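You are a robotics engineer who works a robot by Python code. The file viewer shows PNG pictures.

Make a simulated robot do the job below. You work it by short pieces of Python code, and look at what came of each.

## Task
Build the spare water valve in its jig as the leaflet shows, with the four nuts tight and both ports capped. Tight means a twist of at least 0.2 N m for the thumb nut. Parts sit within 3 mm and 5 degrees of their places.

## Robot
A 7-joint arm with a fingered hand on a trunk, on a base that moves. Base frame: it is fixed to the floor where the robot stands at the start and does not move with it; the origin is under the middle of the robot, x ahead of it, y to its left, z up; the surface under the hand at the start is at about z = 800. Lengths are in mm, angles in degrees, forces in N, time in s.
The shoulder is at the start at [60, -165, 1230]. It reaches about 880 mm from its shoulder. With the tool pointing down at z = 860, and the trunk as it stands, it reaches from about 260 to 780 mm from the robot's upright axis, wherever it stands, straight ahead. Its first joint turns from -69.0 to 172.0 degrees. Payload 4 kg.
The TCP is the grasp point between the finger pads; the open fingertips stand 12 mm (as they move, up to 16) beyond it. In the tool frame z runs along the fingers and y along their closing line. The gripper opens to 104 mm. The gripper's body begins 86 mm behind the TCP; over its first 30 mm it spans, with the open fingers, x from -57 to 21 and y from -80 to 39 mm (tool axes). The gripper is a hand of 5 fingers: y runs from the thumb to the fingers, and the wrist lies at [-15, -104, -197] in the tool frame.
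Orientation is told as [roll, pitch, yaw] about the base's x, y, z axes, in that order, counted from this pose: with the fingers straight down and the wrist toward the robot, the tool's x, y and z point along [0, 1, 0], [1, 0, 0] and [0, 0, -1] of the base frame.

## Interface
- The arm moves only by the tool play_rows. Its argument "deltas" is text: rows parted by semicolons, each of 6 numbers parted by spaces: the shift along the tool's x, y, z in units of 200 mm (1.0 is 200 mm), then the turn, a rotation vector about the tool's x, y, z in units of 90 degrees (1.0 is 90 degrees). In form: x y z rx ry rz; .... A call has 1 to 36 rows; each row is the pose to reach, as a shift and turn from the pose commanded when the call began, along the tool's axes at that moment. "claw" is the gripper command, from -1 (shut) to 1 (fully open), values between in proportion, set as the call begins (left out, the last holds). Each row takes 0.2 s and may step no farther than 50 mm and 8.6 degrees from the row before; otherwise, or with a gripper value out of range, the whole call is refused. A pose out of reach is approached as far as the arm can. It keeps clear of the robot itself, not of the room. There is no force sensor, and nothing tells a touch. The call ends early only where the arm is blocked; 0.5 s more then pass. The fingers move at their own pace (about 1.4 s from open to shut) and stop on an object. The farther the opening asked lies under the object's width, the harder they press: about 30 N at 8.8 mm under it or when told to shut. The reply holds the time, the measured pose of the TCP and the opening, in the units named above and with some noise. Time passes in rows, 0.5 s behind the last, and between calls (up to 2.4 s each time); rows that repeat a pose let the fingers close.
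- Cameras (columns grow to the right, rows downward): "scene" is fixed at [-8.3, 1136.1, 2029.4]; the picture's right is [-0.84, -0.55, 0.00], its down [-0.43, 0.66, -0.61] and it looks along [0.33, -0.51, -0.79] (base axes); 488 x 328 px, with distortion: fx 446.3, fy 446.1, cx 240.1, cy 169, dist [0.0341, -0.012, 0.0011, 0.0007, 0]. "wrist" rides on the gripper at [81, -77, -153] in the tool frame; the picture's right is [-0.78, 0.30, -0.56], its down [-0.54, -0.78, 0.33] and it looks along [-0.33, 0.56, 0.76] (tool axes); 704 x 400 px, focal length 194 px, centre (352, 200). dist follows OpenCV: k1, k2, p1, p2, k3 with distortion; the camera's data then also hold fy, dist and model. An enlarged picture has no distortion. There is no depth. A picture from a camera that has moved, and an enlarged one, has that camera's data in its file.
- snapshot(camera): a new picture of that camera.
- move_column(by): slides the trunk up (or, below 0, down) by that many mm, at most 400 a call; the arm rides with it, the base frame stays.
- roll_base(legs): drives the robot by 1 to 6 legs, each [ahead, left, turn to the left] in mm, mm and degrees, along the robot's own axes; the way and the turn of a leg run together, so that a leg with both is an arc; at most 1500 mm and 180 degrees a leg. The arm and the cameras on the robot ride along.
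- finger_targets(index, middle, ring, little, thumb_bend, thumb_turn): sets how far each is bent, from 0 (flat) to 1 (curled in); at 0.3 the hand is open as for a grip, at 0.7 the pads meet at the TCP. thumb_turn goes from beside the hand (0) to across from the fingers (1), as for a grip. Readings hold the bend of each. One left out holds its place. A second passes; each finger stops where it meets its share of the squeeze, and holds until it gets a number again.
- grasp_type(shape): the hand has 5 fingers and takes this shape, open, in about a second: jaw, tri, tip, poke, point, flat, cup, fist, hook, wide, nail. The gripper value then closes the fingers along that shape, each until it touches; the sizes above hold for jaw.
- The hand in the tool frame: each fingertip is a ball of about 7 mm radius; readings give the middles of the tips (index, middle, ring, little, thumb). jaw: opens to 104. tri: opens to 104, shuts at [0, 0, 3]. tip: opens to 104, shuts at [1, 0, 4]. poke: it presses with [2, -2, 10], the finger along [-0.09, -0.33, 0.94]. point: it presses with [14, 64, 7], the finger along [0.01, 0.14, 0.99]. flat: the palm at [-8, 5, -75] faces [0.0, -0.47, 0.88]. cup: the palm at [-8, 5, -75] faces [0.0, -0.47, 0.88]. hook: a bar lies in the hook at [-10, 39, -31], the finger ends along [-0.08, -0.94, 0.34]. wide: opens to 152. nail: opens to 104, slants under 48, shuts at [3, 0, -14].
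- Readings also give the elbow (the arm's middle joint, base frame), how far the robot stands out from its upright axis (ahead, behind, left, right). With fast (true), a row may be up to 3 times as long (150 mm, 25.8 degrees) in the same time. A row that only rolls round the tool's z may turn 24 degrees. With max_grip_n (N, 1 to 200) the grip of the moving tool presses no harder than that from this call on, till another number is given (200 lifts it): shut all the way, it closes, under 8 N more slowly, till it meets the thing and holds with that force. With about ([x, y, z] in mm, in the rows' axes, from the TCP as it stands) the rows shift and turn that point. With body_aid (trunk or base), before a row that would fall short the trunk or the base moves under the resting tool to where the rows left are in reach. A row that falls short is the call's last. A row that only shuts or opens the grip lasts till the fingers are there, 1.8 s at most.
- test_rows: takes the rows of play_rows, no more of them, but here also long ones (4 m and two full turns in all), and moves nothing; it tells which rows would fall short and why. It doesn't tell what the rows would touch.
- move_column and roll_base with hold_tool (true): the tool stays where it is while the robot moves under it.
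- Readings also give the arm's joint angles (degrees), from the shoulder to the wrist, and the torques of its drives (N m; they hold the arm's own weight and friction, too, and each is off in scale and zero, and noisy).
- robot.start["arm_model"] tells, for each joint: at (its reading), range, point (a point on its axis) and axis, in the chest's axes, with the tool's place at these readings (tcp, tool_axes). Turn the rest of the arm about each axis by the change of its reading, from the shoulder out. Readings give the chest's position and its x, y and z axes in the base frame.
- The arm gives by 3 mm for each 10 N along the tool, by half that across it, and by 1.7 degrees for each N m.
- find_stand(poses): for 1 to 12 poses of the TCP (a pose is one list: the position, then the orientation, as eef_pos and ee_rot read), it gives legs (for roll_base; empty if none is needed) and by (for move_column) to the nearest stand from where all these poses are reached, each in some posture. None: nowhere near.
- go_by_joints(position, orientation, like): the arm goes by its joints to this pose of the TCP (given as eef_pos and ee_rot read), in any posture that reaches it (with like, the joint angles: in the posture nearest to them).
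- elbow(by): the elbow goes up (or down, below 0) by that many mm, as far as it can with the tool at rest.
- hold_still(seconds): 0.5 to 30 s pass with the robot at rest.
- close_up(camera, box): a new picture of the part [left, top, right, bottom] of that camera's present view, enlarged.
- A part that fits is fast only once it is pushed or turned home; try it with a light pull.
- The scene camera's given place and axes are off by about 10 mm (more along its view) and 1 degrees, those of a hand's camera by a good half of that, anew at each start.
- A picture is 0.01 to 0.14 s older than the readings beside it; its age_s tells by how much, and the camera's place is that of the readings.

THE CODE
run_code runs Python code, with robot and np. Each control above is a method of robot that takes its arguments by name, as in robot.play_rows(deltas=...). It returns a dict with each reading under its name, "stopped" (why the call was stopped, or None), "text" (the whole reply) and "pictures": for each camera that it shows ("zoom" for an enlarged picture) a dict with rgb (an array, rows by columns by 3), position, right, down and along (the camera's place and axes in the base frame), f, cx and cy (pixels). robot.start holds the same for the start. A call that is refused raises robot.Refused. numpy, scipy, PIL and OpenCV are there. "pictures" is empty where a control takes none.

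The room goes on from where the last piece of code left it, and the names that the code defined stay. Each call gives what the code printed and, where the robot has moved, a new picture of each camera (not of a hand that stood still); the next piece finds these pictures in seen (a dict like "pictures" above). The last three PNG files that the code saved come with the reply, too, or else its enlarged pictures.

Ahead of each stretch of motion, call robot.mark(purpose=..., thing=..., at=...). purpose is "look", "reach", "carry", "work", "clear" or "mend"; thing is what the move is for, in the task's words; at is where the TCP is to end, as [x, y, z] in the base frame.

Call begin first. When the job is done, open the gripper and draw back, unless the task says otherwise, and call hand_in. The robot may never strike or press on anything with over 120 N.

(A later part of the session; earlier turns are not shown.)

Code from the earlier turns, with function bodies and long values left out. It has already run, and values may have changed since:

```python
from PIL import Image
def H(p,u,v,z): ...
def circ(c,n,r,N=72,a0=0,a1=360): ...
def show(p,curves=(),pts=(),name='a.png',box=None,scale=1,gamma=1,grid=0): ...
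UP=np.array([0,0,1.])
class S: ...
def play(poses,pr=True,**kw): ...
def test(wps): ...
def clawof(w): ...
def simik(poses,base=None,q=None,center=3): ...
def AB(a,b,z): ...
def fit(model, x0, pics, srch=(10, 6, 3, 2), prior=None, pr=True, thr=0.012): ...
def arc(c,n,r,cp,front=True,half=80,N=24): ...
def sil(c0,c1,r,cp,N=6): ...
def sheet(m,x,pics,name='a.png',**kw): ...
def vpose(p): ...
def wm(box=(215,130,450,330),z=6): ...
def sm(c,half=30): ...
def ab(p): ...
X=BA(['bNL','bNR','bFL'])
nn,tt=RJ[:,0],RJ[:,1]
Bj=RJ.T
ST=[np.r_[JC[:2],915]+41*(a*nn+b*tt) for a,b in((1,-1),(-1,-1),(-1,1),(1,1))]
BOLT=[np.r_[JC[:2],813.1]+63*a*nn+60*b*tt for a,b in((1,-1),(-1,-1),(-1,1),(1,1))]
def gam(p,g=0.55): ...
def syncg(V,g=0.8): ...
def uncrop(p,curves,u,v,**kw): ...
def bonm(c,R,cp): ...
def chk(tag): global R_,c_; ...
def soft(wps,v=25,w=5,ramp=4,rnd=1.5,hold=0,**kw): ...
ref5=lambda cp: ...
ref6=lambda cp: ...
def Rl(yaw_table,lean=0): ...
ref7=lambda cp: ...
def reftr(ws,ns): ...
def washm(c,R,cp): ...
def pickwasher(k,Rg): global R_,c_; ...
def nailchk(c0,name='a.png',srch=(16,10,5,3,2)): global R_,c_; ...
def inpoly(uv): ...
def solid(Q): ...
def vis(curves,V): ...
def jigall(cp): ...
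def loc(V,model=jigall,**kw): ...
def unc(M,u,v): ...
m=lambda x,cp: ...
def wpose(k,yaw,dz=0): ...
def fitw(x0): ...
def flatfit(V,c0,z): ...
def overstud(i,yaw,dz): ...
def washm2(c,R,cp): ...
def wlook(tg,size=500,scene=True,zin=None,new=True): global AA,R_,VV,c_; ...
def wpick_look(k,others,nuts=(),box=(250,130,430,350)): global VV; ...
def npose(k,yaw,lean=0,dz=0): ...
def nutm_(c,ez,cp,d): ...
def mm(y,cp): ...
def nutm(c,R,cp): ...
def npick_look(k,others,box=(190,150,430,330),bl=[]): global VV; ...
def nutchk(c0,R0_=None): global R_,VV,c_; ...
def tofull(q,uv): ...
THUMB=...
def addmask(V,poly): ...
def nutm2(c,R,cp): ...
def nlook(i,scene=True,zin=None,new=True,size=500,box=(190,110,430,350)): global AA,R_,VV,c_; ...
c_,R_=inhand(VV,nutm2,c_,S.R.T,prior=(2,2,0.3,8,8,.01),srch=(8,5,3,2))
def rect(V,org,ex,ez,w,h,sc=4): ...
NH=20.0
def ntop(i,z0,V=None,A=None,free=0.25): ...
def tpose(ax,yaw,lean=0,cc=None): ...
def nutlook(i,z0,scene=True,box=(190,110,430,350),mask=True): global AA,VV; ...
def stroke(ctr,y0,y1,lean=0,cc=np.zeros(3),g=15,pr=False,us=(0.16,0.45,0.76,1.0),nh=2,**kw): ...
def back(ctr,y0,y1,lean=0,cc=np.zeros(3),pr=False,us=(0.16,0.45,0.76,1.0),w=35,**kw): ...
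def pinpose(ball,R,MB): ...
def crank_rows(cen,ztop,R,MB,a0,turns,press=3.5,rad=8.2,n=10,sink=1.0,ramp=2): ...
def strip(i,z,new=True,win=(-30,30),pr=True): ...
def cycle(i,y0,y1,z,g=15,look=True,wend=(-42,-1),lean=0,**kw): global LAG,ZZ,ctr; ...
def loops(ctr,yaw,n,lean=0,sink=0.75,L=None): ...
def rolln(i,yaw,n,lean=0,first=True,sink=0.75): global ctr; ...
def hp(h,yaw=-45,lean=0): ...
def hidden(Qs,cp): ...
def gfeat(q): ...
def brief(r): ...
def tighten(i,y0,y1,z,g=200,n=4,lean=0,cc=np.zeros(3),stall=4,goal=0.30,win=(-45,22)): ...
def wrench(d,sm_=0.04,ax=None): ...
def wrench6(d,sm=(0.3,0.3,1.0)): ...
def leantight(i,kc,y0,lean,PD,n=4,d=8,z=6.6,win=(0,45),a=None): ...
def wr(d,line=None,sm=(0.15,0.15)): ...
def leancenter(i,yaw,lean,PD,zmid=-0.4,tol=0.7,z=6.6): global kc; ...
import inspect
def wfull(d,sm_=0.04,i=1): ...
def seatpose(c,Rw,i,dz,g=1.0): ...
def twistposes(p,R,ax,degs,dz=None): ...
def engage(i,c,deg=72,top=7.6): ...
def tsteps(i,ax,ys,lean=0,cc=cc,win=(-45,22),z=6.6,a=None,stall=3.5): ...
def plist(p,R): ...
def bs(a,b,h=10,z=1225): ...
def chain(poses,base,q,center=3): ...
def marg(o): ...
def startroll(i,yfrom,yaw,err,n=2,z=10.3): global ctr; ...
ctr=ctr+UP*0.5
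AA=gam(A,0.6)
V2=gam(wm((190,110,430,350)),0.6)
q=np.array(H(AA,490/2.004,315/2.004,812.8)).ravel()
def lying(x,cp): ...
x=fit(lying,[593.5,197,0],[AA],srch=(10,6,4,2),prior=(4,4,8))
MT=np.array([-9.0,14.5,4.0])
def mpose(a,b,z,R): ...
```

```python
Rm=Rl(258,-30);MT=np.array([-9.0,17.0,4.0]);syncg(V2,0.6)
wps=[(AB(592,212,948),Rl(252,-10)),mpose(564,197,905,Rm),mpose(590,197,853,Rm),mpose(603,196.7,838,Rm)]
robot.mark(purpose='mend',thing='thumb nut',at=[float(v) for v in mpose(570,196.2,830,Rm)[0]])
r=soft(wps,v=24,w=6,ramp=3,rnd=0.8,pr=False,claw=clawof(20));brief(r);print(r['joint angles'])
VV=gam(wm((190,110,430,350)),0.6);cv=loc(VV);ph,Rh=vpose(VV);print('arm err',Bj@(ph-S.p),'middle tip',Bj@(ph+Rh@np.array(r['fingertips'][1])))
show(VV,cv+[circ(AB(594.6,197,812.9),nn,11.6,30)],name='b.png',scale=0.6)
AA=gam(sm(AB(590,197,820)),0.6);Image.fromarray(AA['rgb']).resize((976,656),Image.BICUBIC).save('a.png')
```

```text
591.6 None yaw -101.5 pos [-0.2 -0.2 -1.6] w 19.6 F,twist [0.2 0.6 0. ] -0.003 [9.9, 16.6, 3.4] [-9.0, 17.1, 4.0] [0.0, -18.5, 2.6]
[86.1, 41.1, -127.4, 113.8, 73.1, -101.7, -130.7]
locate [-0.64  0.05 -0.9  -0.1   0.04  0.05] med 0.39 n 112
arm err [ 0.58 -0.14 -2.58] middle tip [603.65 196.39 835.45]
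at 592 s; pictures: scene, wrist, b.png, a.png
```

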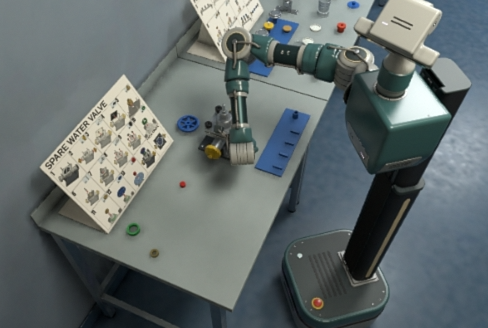

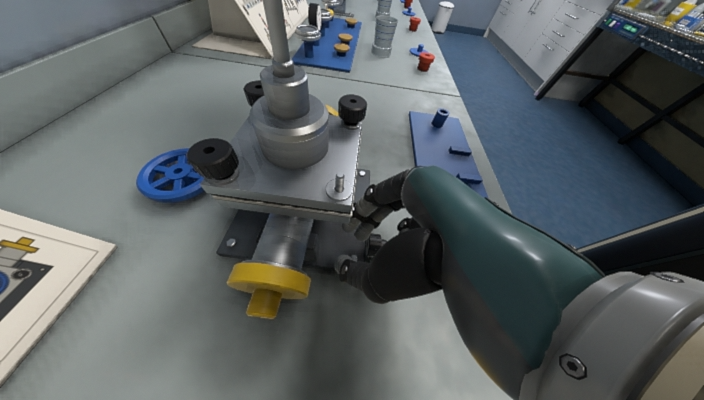

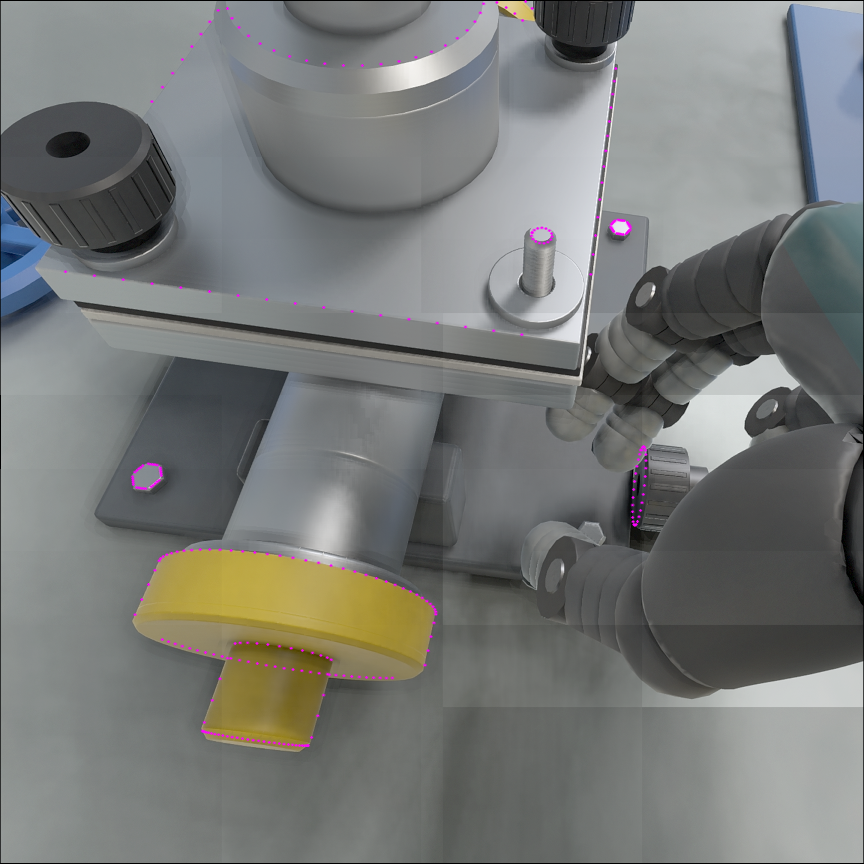

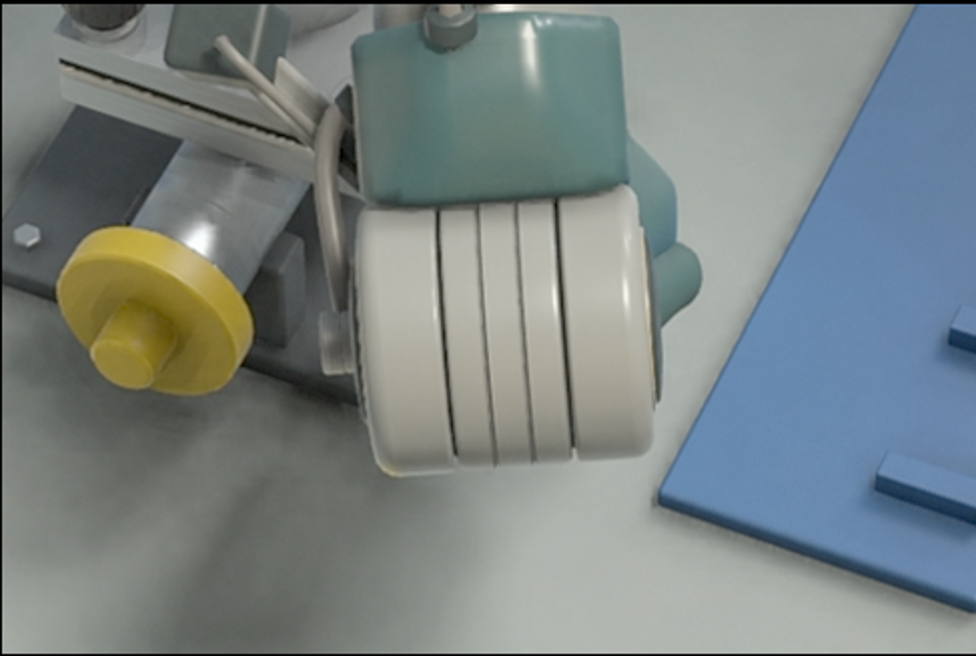

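```python
def mp2(a,b,z): return mpose(a-0.6,b+0.15,z+2.0,Rm)
ps=[mp2(605.5,196.8,830),mp2(605.8,196.8,824.5),mp2(604,196.8,822.5),mp2(599,196.7,823),mp2(593,196.6,825),mp2(587,196.5,826.8),mp2(581,196.4,828),mp2(575,196.3,829.2),mp2(570,196.2,830.2),mp2(566,196.2,832)]
r=play(ps,pr=False);brief(r)
VV=gam(wm((280,170,440,310)),0.6);Image.fromarray(VV['rgb']).save('b.png')
AA=gam(sm(AB(570,197,820)),0.6);Image.fromarray(AA['rgb']).resize((976,656),Image.BICUBIC).save('a.png')
```

```text
594.0 None yaw -101.5 pos [-1.5 -0.8  0.6] w 19.6 F,twist [-0.2  0.1 -0.2] -0.004 [9.9, 16.6, 3.4] [-9.0, 17.1, 4.0] [0.0, -18.5, 2.6]
at 594 s; pictures: scene, wrist, b.png, a.png
```

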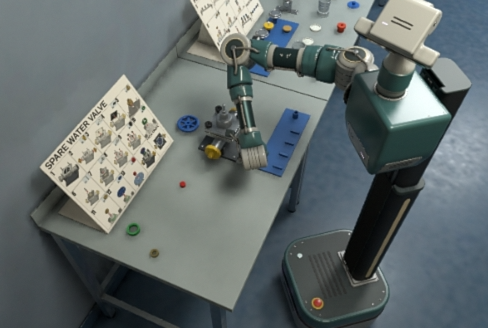

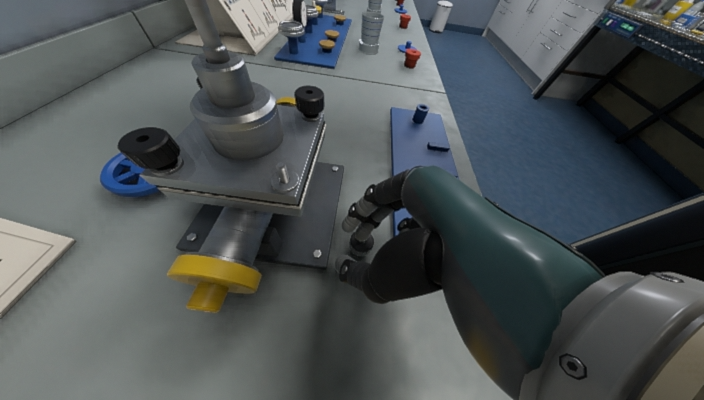

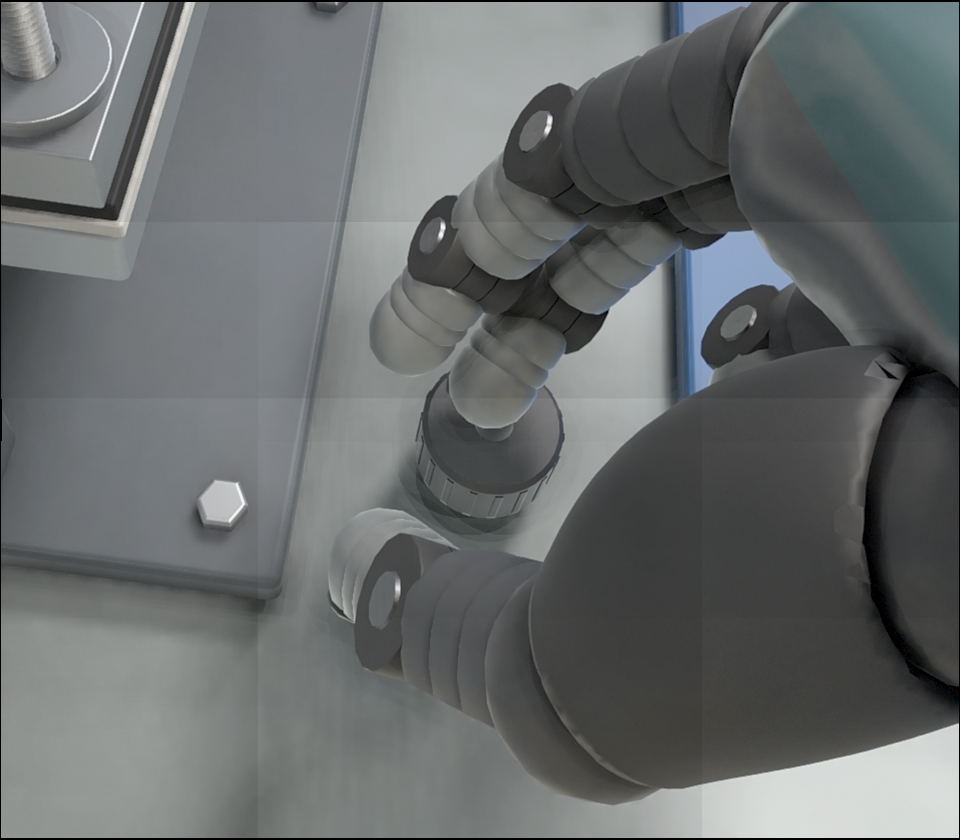

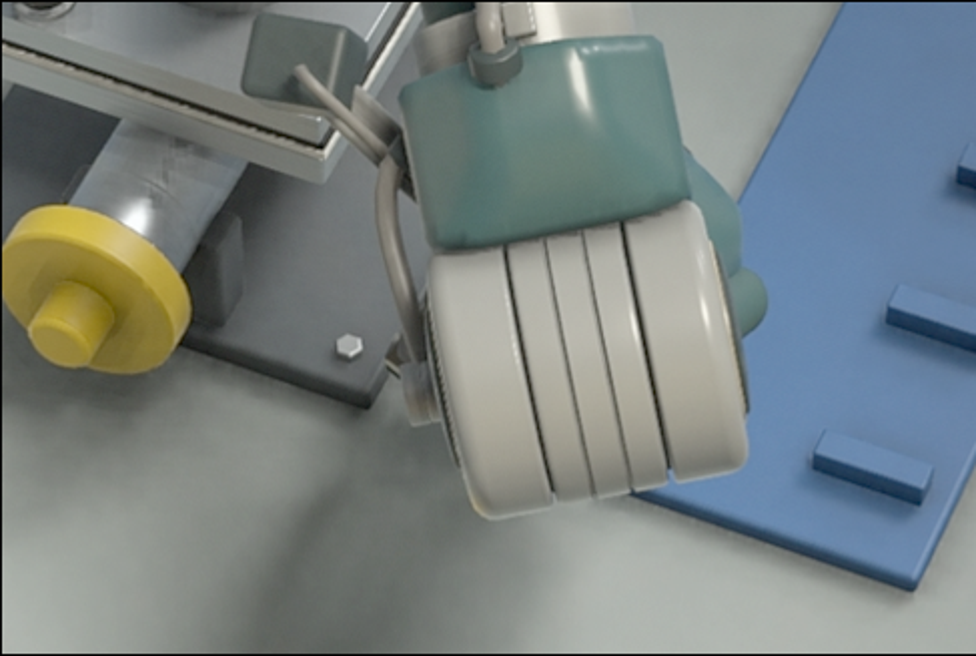

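```python
VV=gam(wm((190,110,430,350)),0.6);cv=loc(VV);ph,Rh=vpose(VV)
Vz=gam(wm((280,170,440,310)),0.6)
u=(492/6+280-190)*6;v=(428/6+170-110)*6
q=np.array(H(VV,u,v,820.3)).ravel();print(ab(q))
m=lambda y,cp:nutm2(np.r_[y[:2],820.3],np.eye(3),cp)[1:5:1]
m=lambda y,cp:[arc(np.r_[y[:2],820.3],UP,11.55,cp,True,100,24),arc(np.r_[y[:2],807.2],UP,12.6,cp,True,70,20),arc(np.r_[y[:2],820.3],UP,3.25,cp,True,70,8)]+sil(np.r_[y[:2],819.3],np.r_[y[:2],807.3],12.7,cp,6)
y=fit(m,q[:2],[VV],srch=(10,6,3,2),prior=(4,4));X['n4']=np.r_[y,820.3];print(ab(X['n4']))
sheet(m,y,[VV],'c.png',size=500,pad=25)
pn,Rn=npose('n4',240,0,0.6);syncg(VV,0.6)
wps=[(S.p+UP*10-nn*4,Rl(254,-22)),(pn+UP*24,Rn)]
test(wps+[(pn,Rn)])
robot.mark(purpose='mend',thing='thumb nut',at=[float(v) for v in pn])
r=soft(wps,v=14,w=6.5,ramp=2,rnd=0.8,pr=False,claw=clawof(40));brief(r)
ph,Rh=npick_look('n4',[],box=(230,150,420,310),bl=[2])
Image.fromarray(VV['rgb']).save('a.png')
```

```text
locate [-0.75 -0.42 -0.72  0.06  0.05  0.08] med 0.36 n 132
[563. 197. 820.]
fit [519.54 292.87] med 0.21 n 49
[563. 196. 820.]
every row is in reach

596.1 None yaw -120.1 pos [-1.4  0.  -0.7] w 38.3 F,twist [-0.1  0.  -1. ] -0.028 [9.5, 26.9, 3.3] [-7.8, 27.3, 4.6] [-0.5, -28.2, 3.7]
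locate [ 0.14  0.22 -0.16  0.   -0.    0.02] med 0.55 n 49
nut in tool [-0.3  -1.16 19.54] arm err [-0.56 -0.36 -2.06]
at 596 s; pictures: scene, wrist, c.png, b.png, a.png
```

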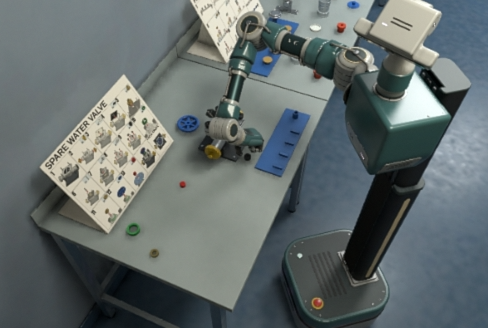

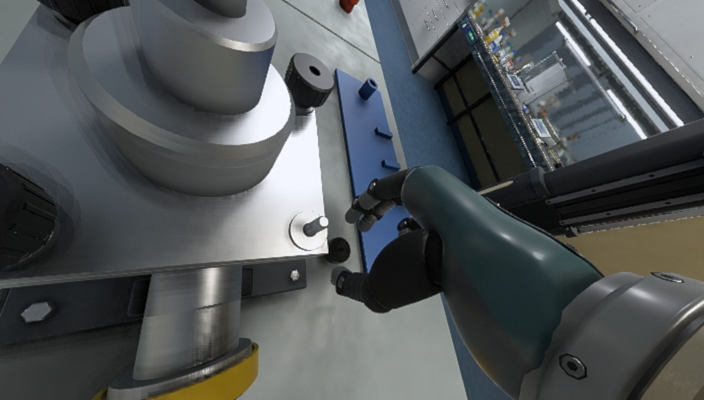

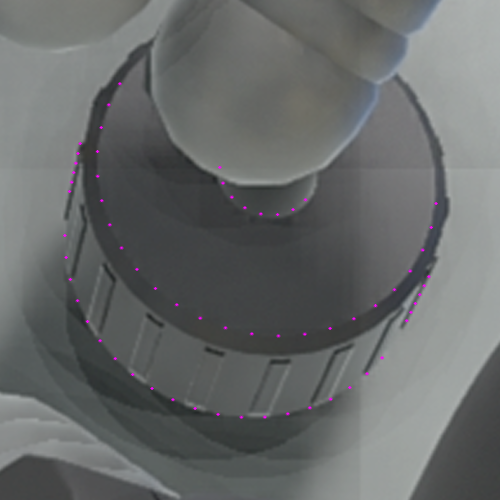

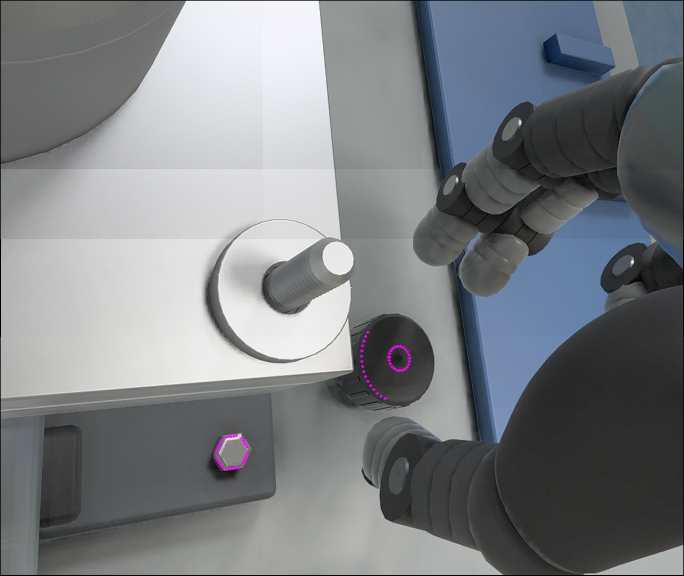

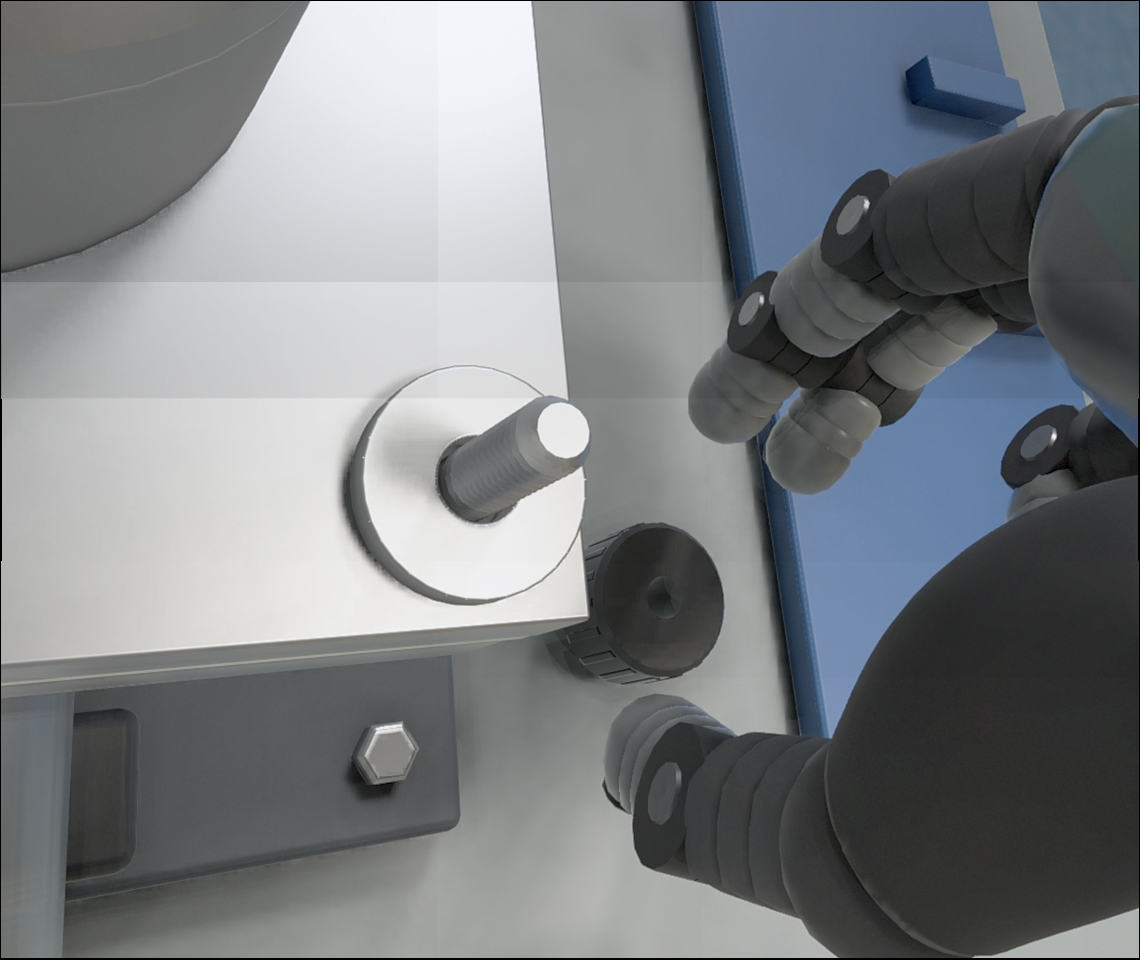

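```python
p1=S.p-UP*22.6+Rn[:,0]*(0.1)+Rn[:,1]*(-0.5)
r=soft([(p1,Rn)],v=10,ramp=2,pr=False);brief(r)
r=play([(S.p,S.R)]*6,claw=-1,max_grip_n=11,pr=False);brief(r)
nutchk(np.array([-0.8,0.0,-2.8]))
```

```text
597.3 None yaw -120.1 pos [-0.7 -0.9 -0.7] w 38.3 F,twist [ 0.   0.1 -0.5] -0.007 [9.5, 26.9, 3.3] [-7.8, 27.3, 4.6] [-0.5, -28.2, 3.7]
599.4 None yaw -120.1 pos [-0.9 -0.9 -0.5] w 16.7 F,twist [0.3 0.2 0.2] -0.007 [7.6, 15.3, 4.4] [-9.1, 15.9, 5.2] [0.9, -16.7, 2.3]
fit [-1.48  0.77 -2.04  0.35  4.01 -0.  ] med 0.33 n 43
in hand [-1.48  0.77 -2.04] tilt [-3.64  1.7 ]
at 599 s; pictures: scene, wrist, a.png
```

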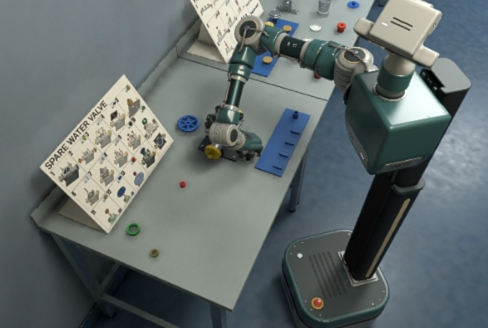

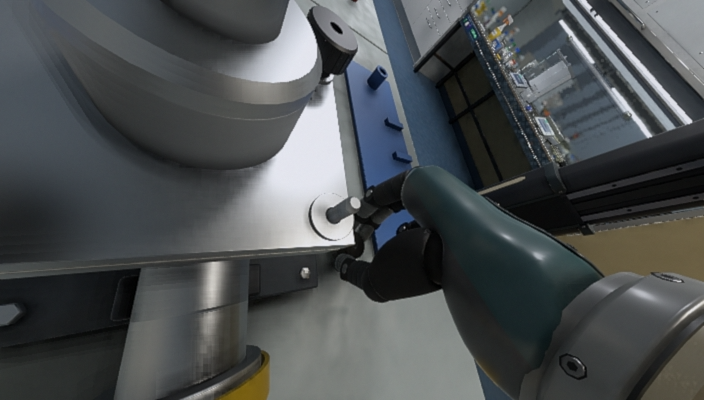

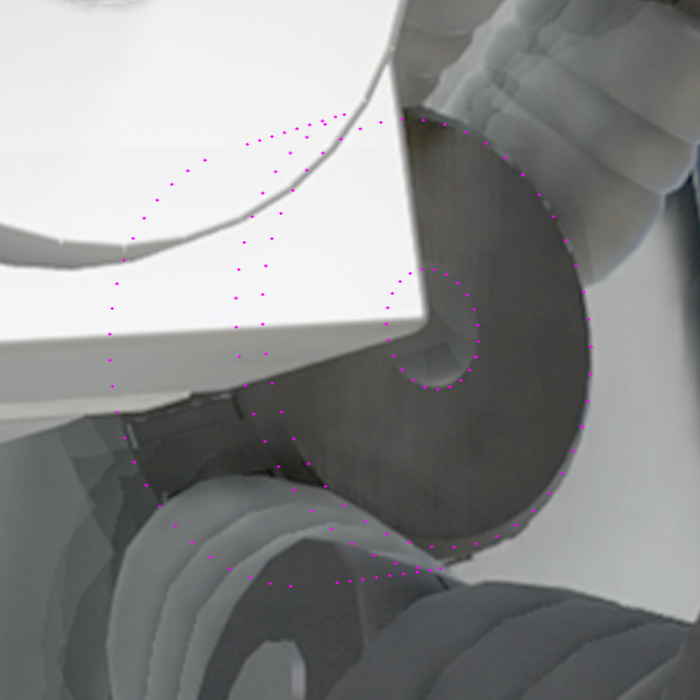

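```python
pt_,Rt_=overstud(2,246,NH+8)
robot.mark(purpose='carry',thing='thumb nut',at=[float(v) for v in pt_-UP*17])
r=soft([(S.p+UP*36,S.R)],v=12,ramp=2,pr=False);brief(r)
nutchk(np.array([-1.5,0.6,-2.6]))
if 13<r['gripper_width']<18 and np.degrees(np.arccos(abs(R_[2,2])))<6:
    pt_,Rt_=overstud(2,246,NH+8)
    wps=[(S.p+UP*80+nn*5,Rl(242)),(pt_+UP*16-nn*25,Rl(245)),(pt_+UP*10,Rt_),(pt_,Rt_)]
    r=soft(wps,v=24,w=5,ramp=3,rnd=0.8,hold=1,pr=False);brief(r);print(r['joint angles'])
    nutchk(c_,R_)
    c,Rw=nlook(2,zin=c_[2],scene=False)
```

```text
601.0 None yaw -120.1 pos [-2.  -1.7 -0.9] w 16.4 F,twist [ 0.   0.1 -0.3] 0.018 [7.6, 15.3, 4.4] [-9.2, 15.7, 3.8] [0.9, -16.7, 2.3]
fit [-1.55  1.1  -1.26  0.2   1.29 -0.  ] med 0.32 n 99
in hand [-1.55  1.1  -1.26] tilt [-1.21  0.47]
603.3 None yaw -114.0 pos [ 0.7 -1.2 -1.8] w 16.9 F,twist [ 0.1 -0.1 -0.3] 0.021 [7.7, 14.4, 2.4] [-9.2, 15.7, 3.8] [0.9, -16.7, 2.3]
[97.0, 59.4, -114.0, 107.1, 99.9, -107.1, -160.9]
fit [-1.85  1.03 -1.25  0.27  0.02 -0.  ] med 0.25 n 90
in hand [-1.85  1.03 -1.25] tilt [-1.38  0.11]
locate [ 0.85  0.69  1.17 -0.02  0.01  0.06] med 0.35 n 182
score 0.41 top [ 1.05 -0.17 26.45] bottom [ 1.43 -0.22  6.46] tilt [-1.1   0.14] in hand [-1.83  0.99 -1.25] arm err [ 1.26 -0.39 -1.54]
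at 603 s; pictures: scene, wrist, b.png, a.png
```

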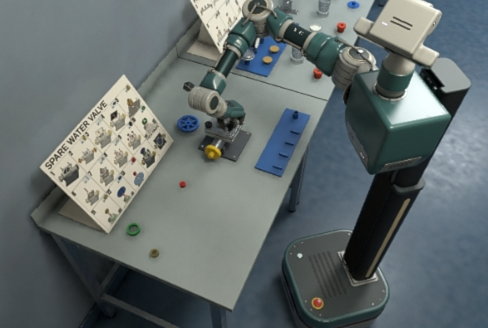

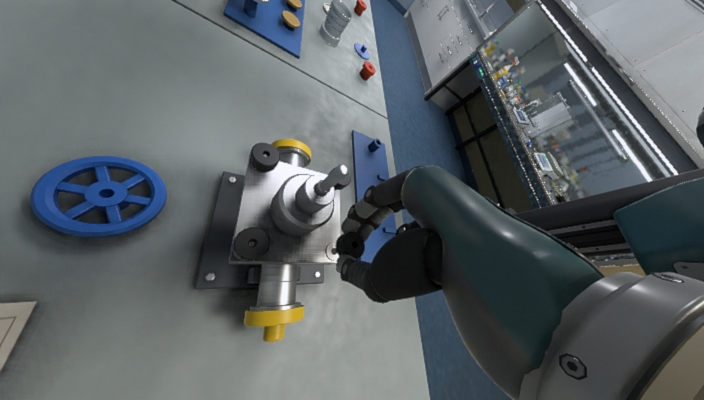

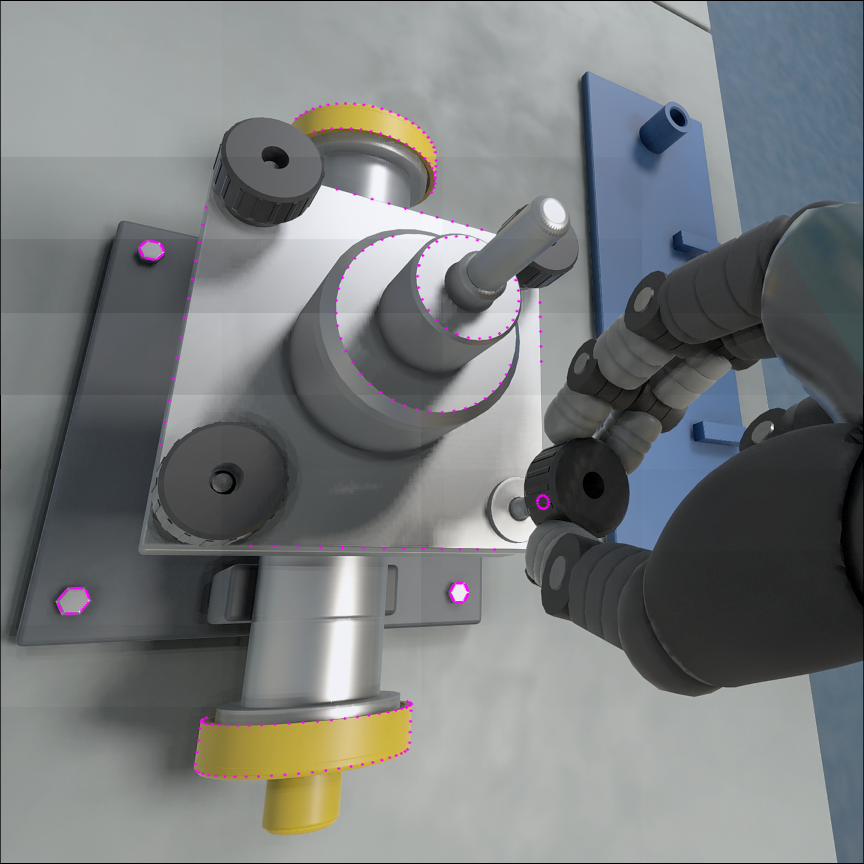

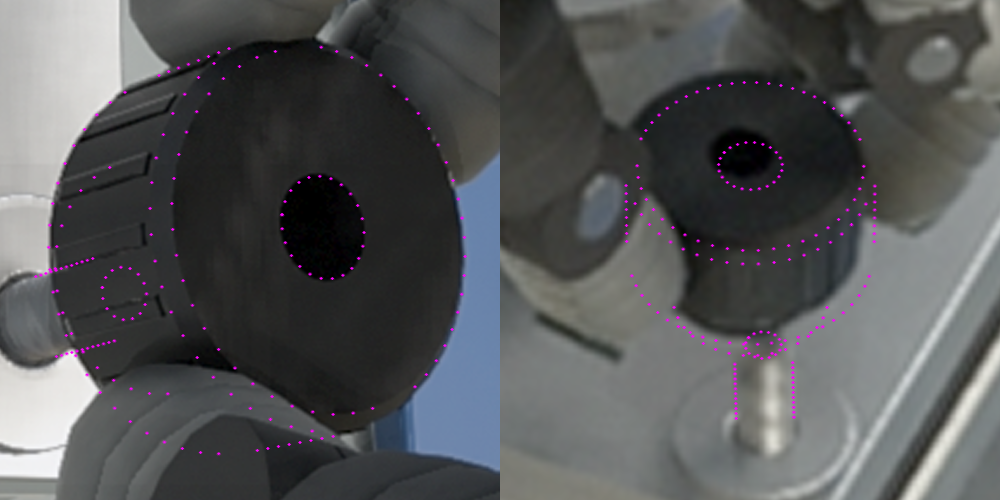

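```python
c,Rw=nlook(2,zin=-3.0,scene=True,new=False)
c,Rw=nlook(2,scene=True,new=False)
```

```text
score 0.39 top [ 2.15  0.21 28.2 ] bottom [2.7  0.39 8.2 ] tilt [-1.56 -0.51] in hand [-0.97  0.19 -2.99] arm err [ 1.26 -0.39 -1.54]
score 0.42 top [ 2.13  0.19 28.07] bottom [2.8  0.34 8.08] tilt [-1.92 -0.44] in hand [-0.98  0.22 -2.86] arm err [ 1.26 -0.39 -1.54]
at 603 s; pictures: a.png
```

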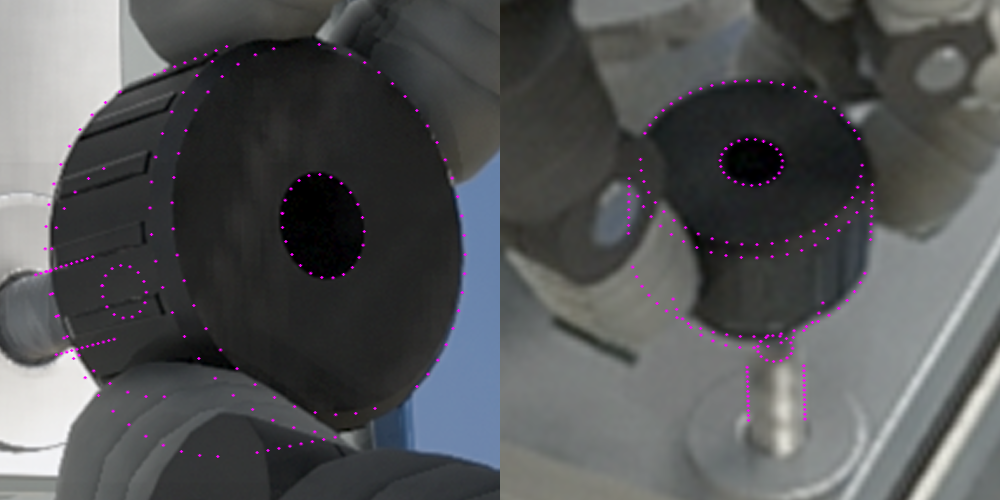

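```python
pa,Ra=seatpose(c,Rw,2,NH+3,0.7)
r=soft([(pa,Ra),(pa-UP*7,Ra)],v=3.5,w=2.5,ramp=1,rnd=0.5,pr=False,claw=-1,max_grip_n=14);brief(r)
c,Rw=nlook(2,scene=True)
off=np.linalg.norm((c-ST[2])[:2]);tl_=np.degrees(np.arccos(Rw[2,2]))
if off<1.3 and tl_<4 and abs(wrench(r)[0][2])<2:
    r,ax0=engage(2,c,64)
    o=nutlook(2,10.4)
```

```text
604.8 None yaw -113.9 pos [-1.2  0.5 -1. ] w 15.2 F,twist [-0.2  1.1 -0. ] 0.036 [8.4, 15.2, 3.7] [-8.7, 15.0, 3.7] [0.9, -16.7, 2.3]
locate [-0.81  0.67  1.06 -0.01  0.08  0.1 ] med 0.33 n 157
score 0.44 top [-1.18  0.68 16.18] bottom [-0.29  0.74 -3.81] tilt [-2.55 -0.17] in hand [-1.17  0.31 -2.47] arm err [ 0.3   0.31 -0.97]
at 605 s; pictures: scene, wrist, b.png, a.png
```

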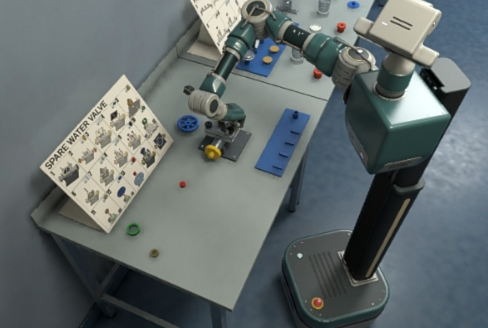

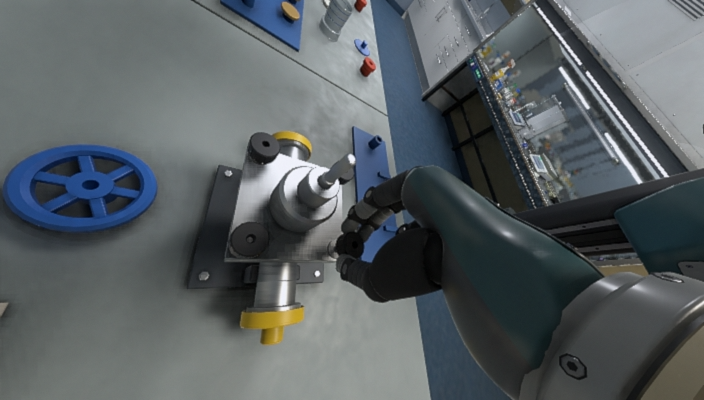

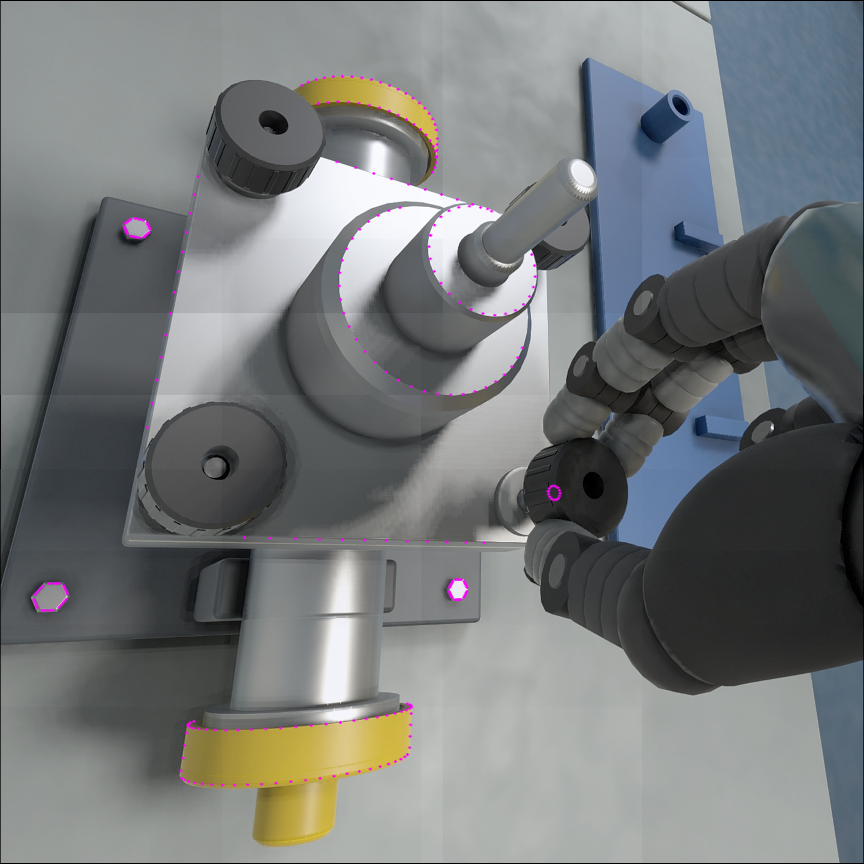

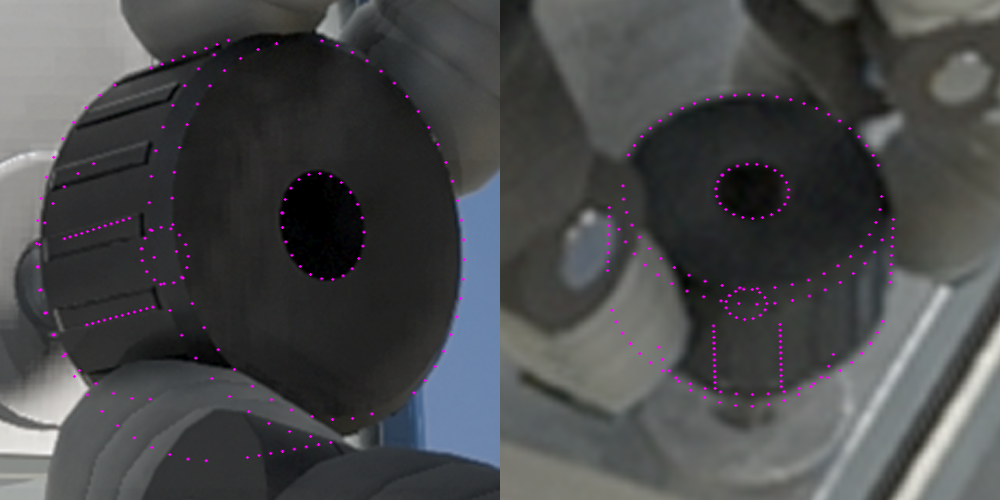

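```python
p1,R1=seatpose(c,Rw,2,7.6,0.6);ph,Rh=vpose(VV);ax=S.p+(np.r_[ST[2][:2],ph[2]]-ph)
robot.mark(purpose='work',thing='thumb nut',at=[float(v) for v in p1])
us=np.array([0.1,0.3,0.55,0.8,1.0]);d=S.p[2]-p1[2]
ps=[(p1+UP*d*u,R1) for u in (0.7,0.33,0.0)]+twistposes(p1,R1,ax,64*us,0.3*us)
r=play(ps,pr=False);brief(r)
o=nutlook(2,10.4)
```

```text
606.8 None yaw -177.6 pos [-0.7  0.5  1.6] w 16.4 F,twist [ 1.8  1.2 -4. ] 0.07 [9.0, 13.7, 4.0] [-8.3, 16.3, 3.6] [-0.7, -15.4, 3.7]
nut top [('wrist', np.float64(10.02), np.float64(0.47), 52), ('scene', np.float64(10.55), np.float64(0.41), 56)]
arm err [1.05 0.67 1.08] nut in tool [-0.85  1.08 -3.14]
at 607 s; pictures: scene, wrist, b.png, a.png
```

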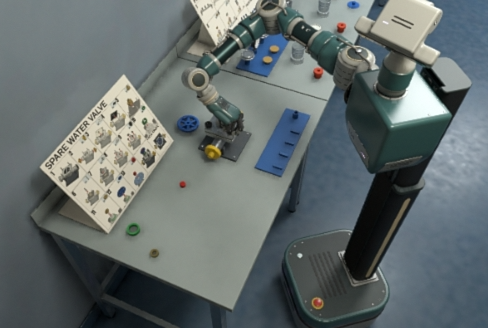

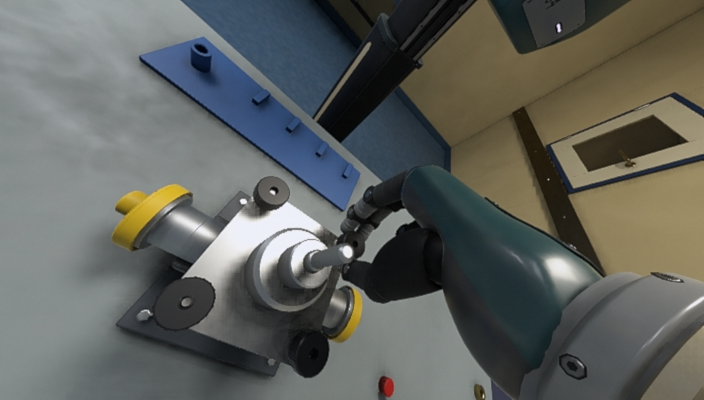

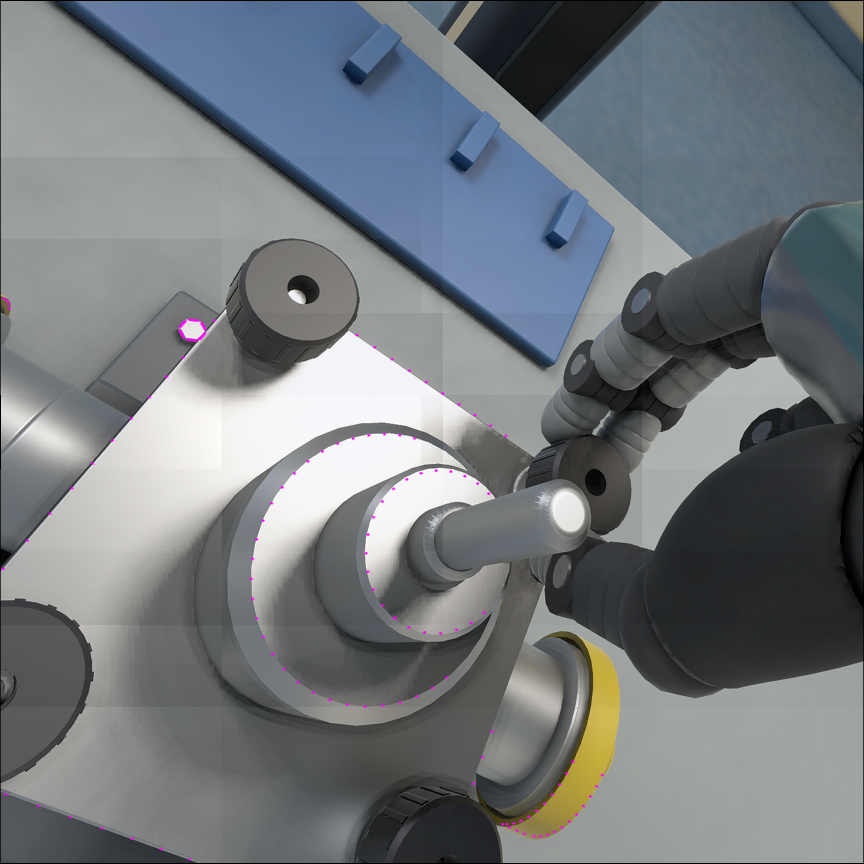

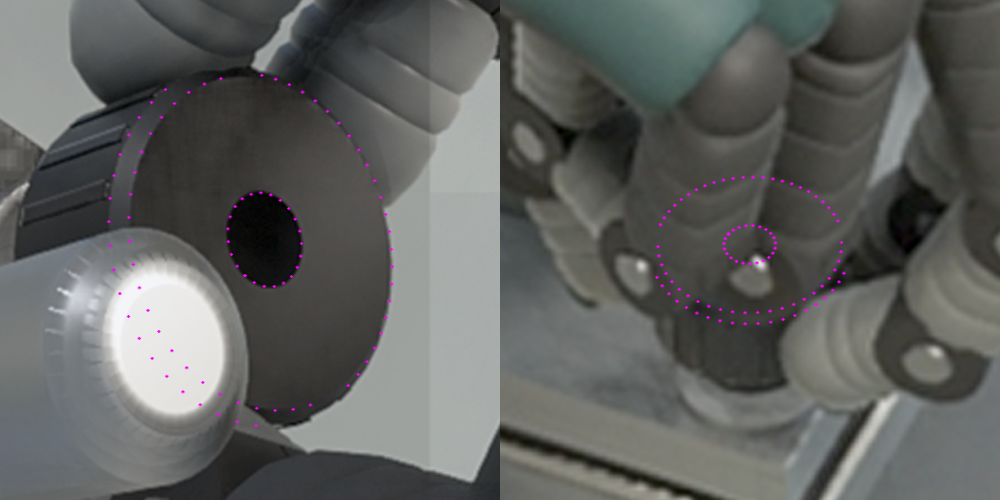

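```python
r=startroll(2,182,225,nn*0.8+tt*0.5-UP*0.5)
o=nutlook(2,9.3,mask=False,scene=True)
```

```text
every row is in reach

615.5 None yaw -135.0 pos [-0.5  2.3  0.6] w 31.8 F,twist [-0.3  0.3 -0.3] -0.055 [8.7, 24.1, 4.2] [-8.5, 24.0, 4.1] [4.0, -18.7, 2.3]
[86.3, 62.5, -103.2, 101.5, 104.6, -105.7, -146.9]
nut top [('wrist', np.float64(9.35), np.float64(0.52), 58), ('scene', np.float64(9.61), np.float64(0.23), 53)]
arm err [0.2  2.63 0.61] nut in tool [-3.07 -0.91 -1.45]
at 615 s; pictures: scene, wrist, b.png, a.png
```

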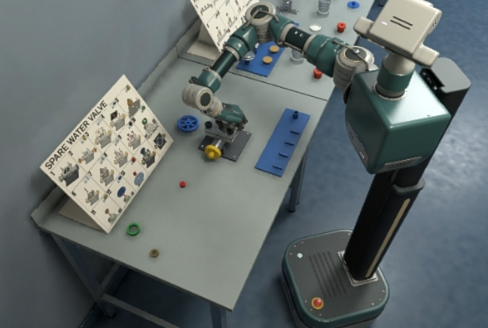

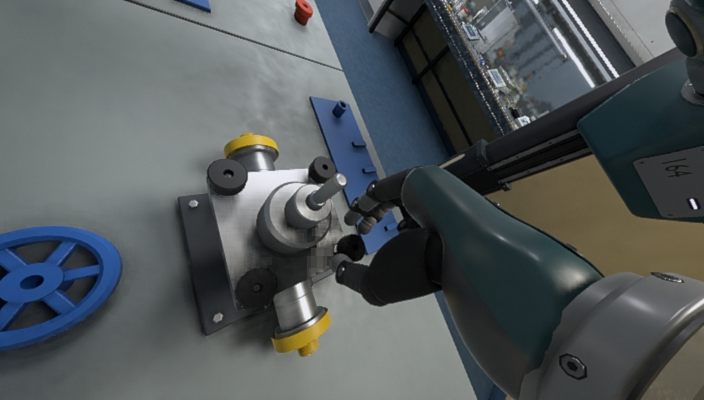

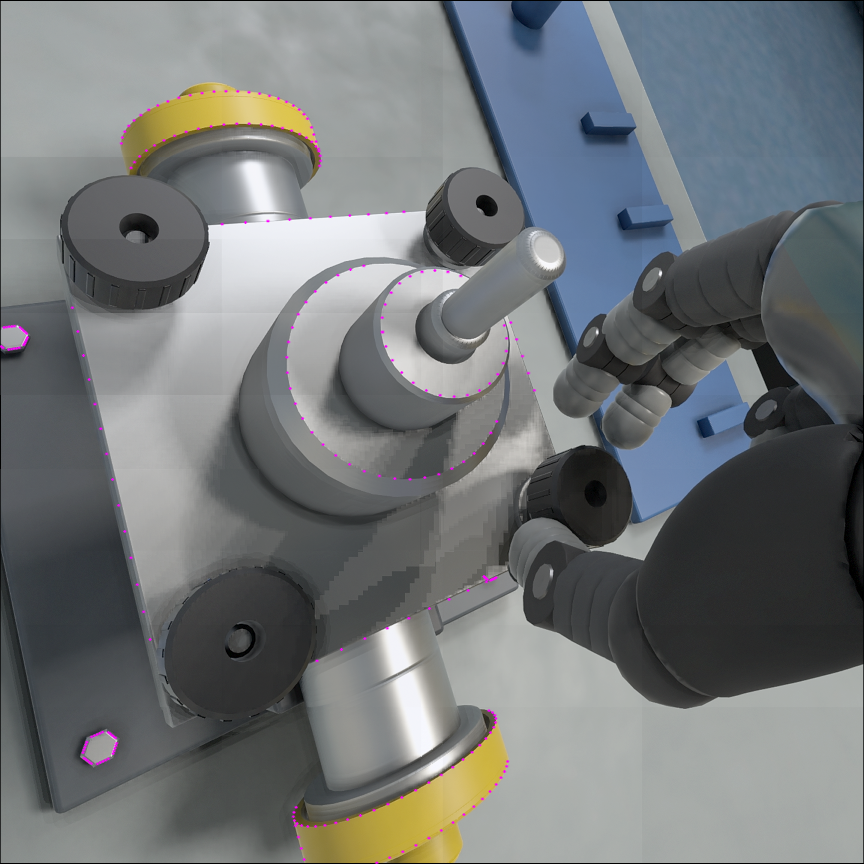

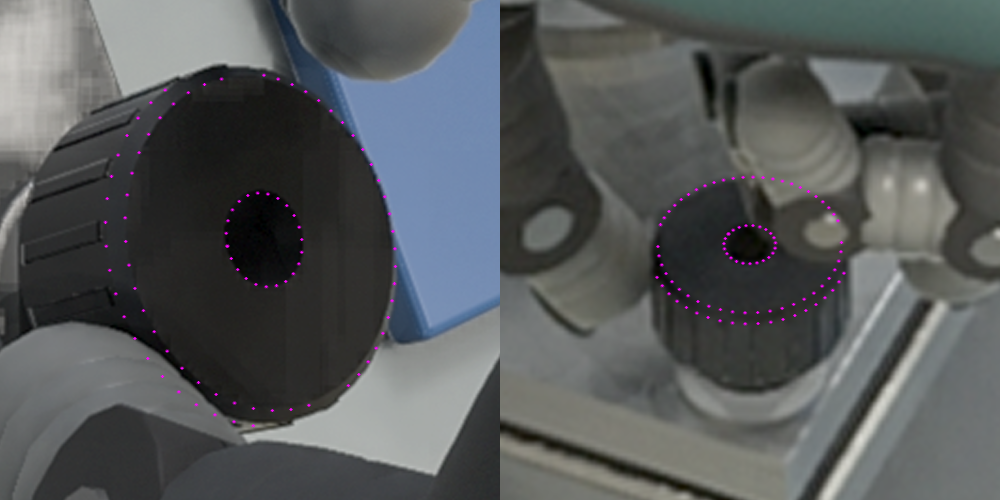

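```python
ctr=ctr+nn*0.3-tt*1.0-UP*0.8
r=rolln(2,225,6,first=True,sink=0.42)
o=nutlook(2,6.6,mask=False,scene=True);a=strip(2,6.5)
```

```text
635.4 None yaw -135.0 pos [-1.2 -0.4 -0.7] w 33.4 F,twist [-0.8  0.5 -0.9] -0.002 [7.7, 24.3, 3.9] [-9.7, 25.1, 4.5] [2.8, -21.5, 2.1]
nut top [('wrist', np.float64(6.47), np.float64(0.61), 56), ('scene', np.float64(6.67), np.float64(0.27), 59)]
arm err [-0.1  -0.79 -0.36] nut in tool [-1.19 -2.04 -2.85]
  rib 13.2 q 0.51 yaw -135.1 nut in tool [-0.9 -1.9 -2.9]
at 635 s; pictures: scene, wrist, b.png, a.png, c.png
```

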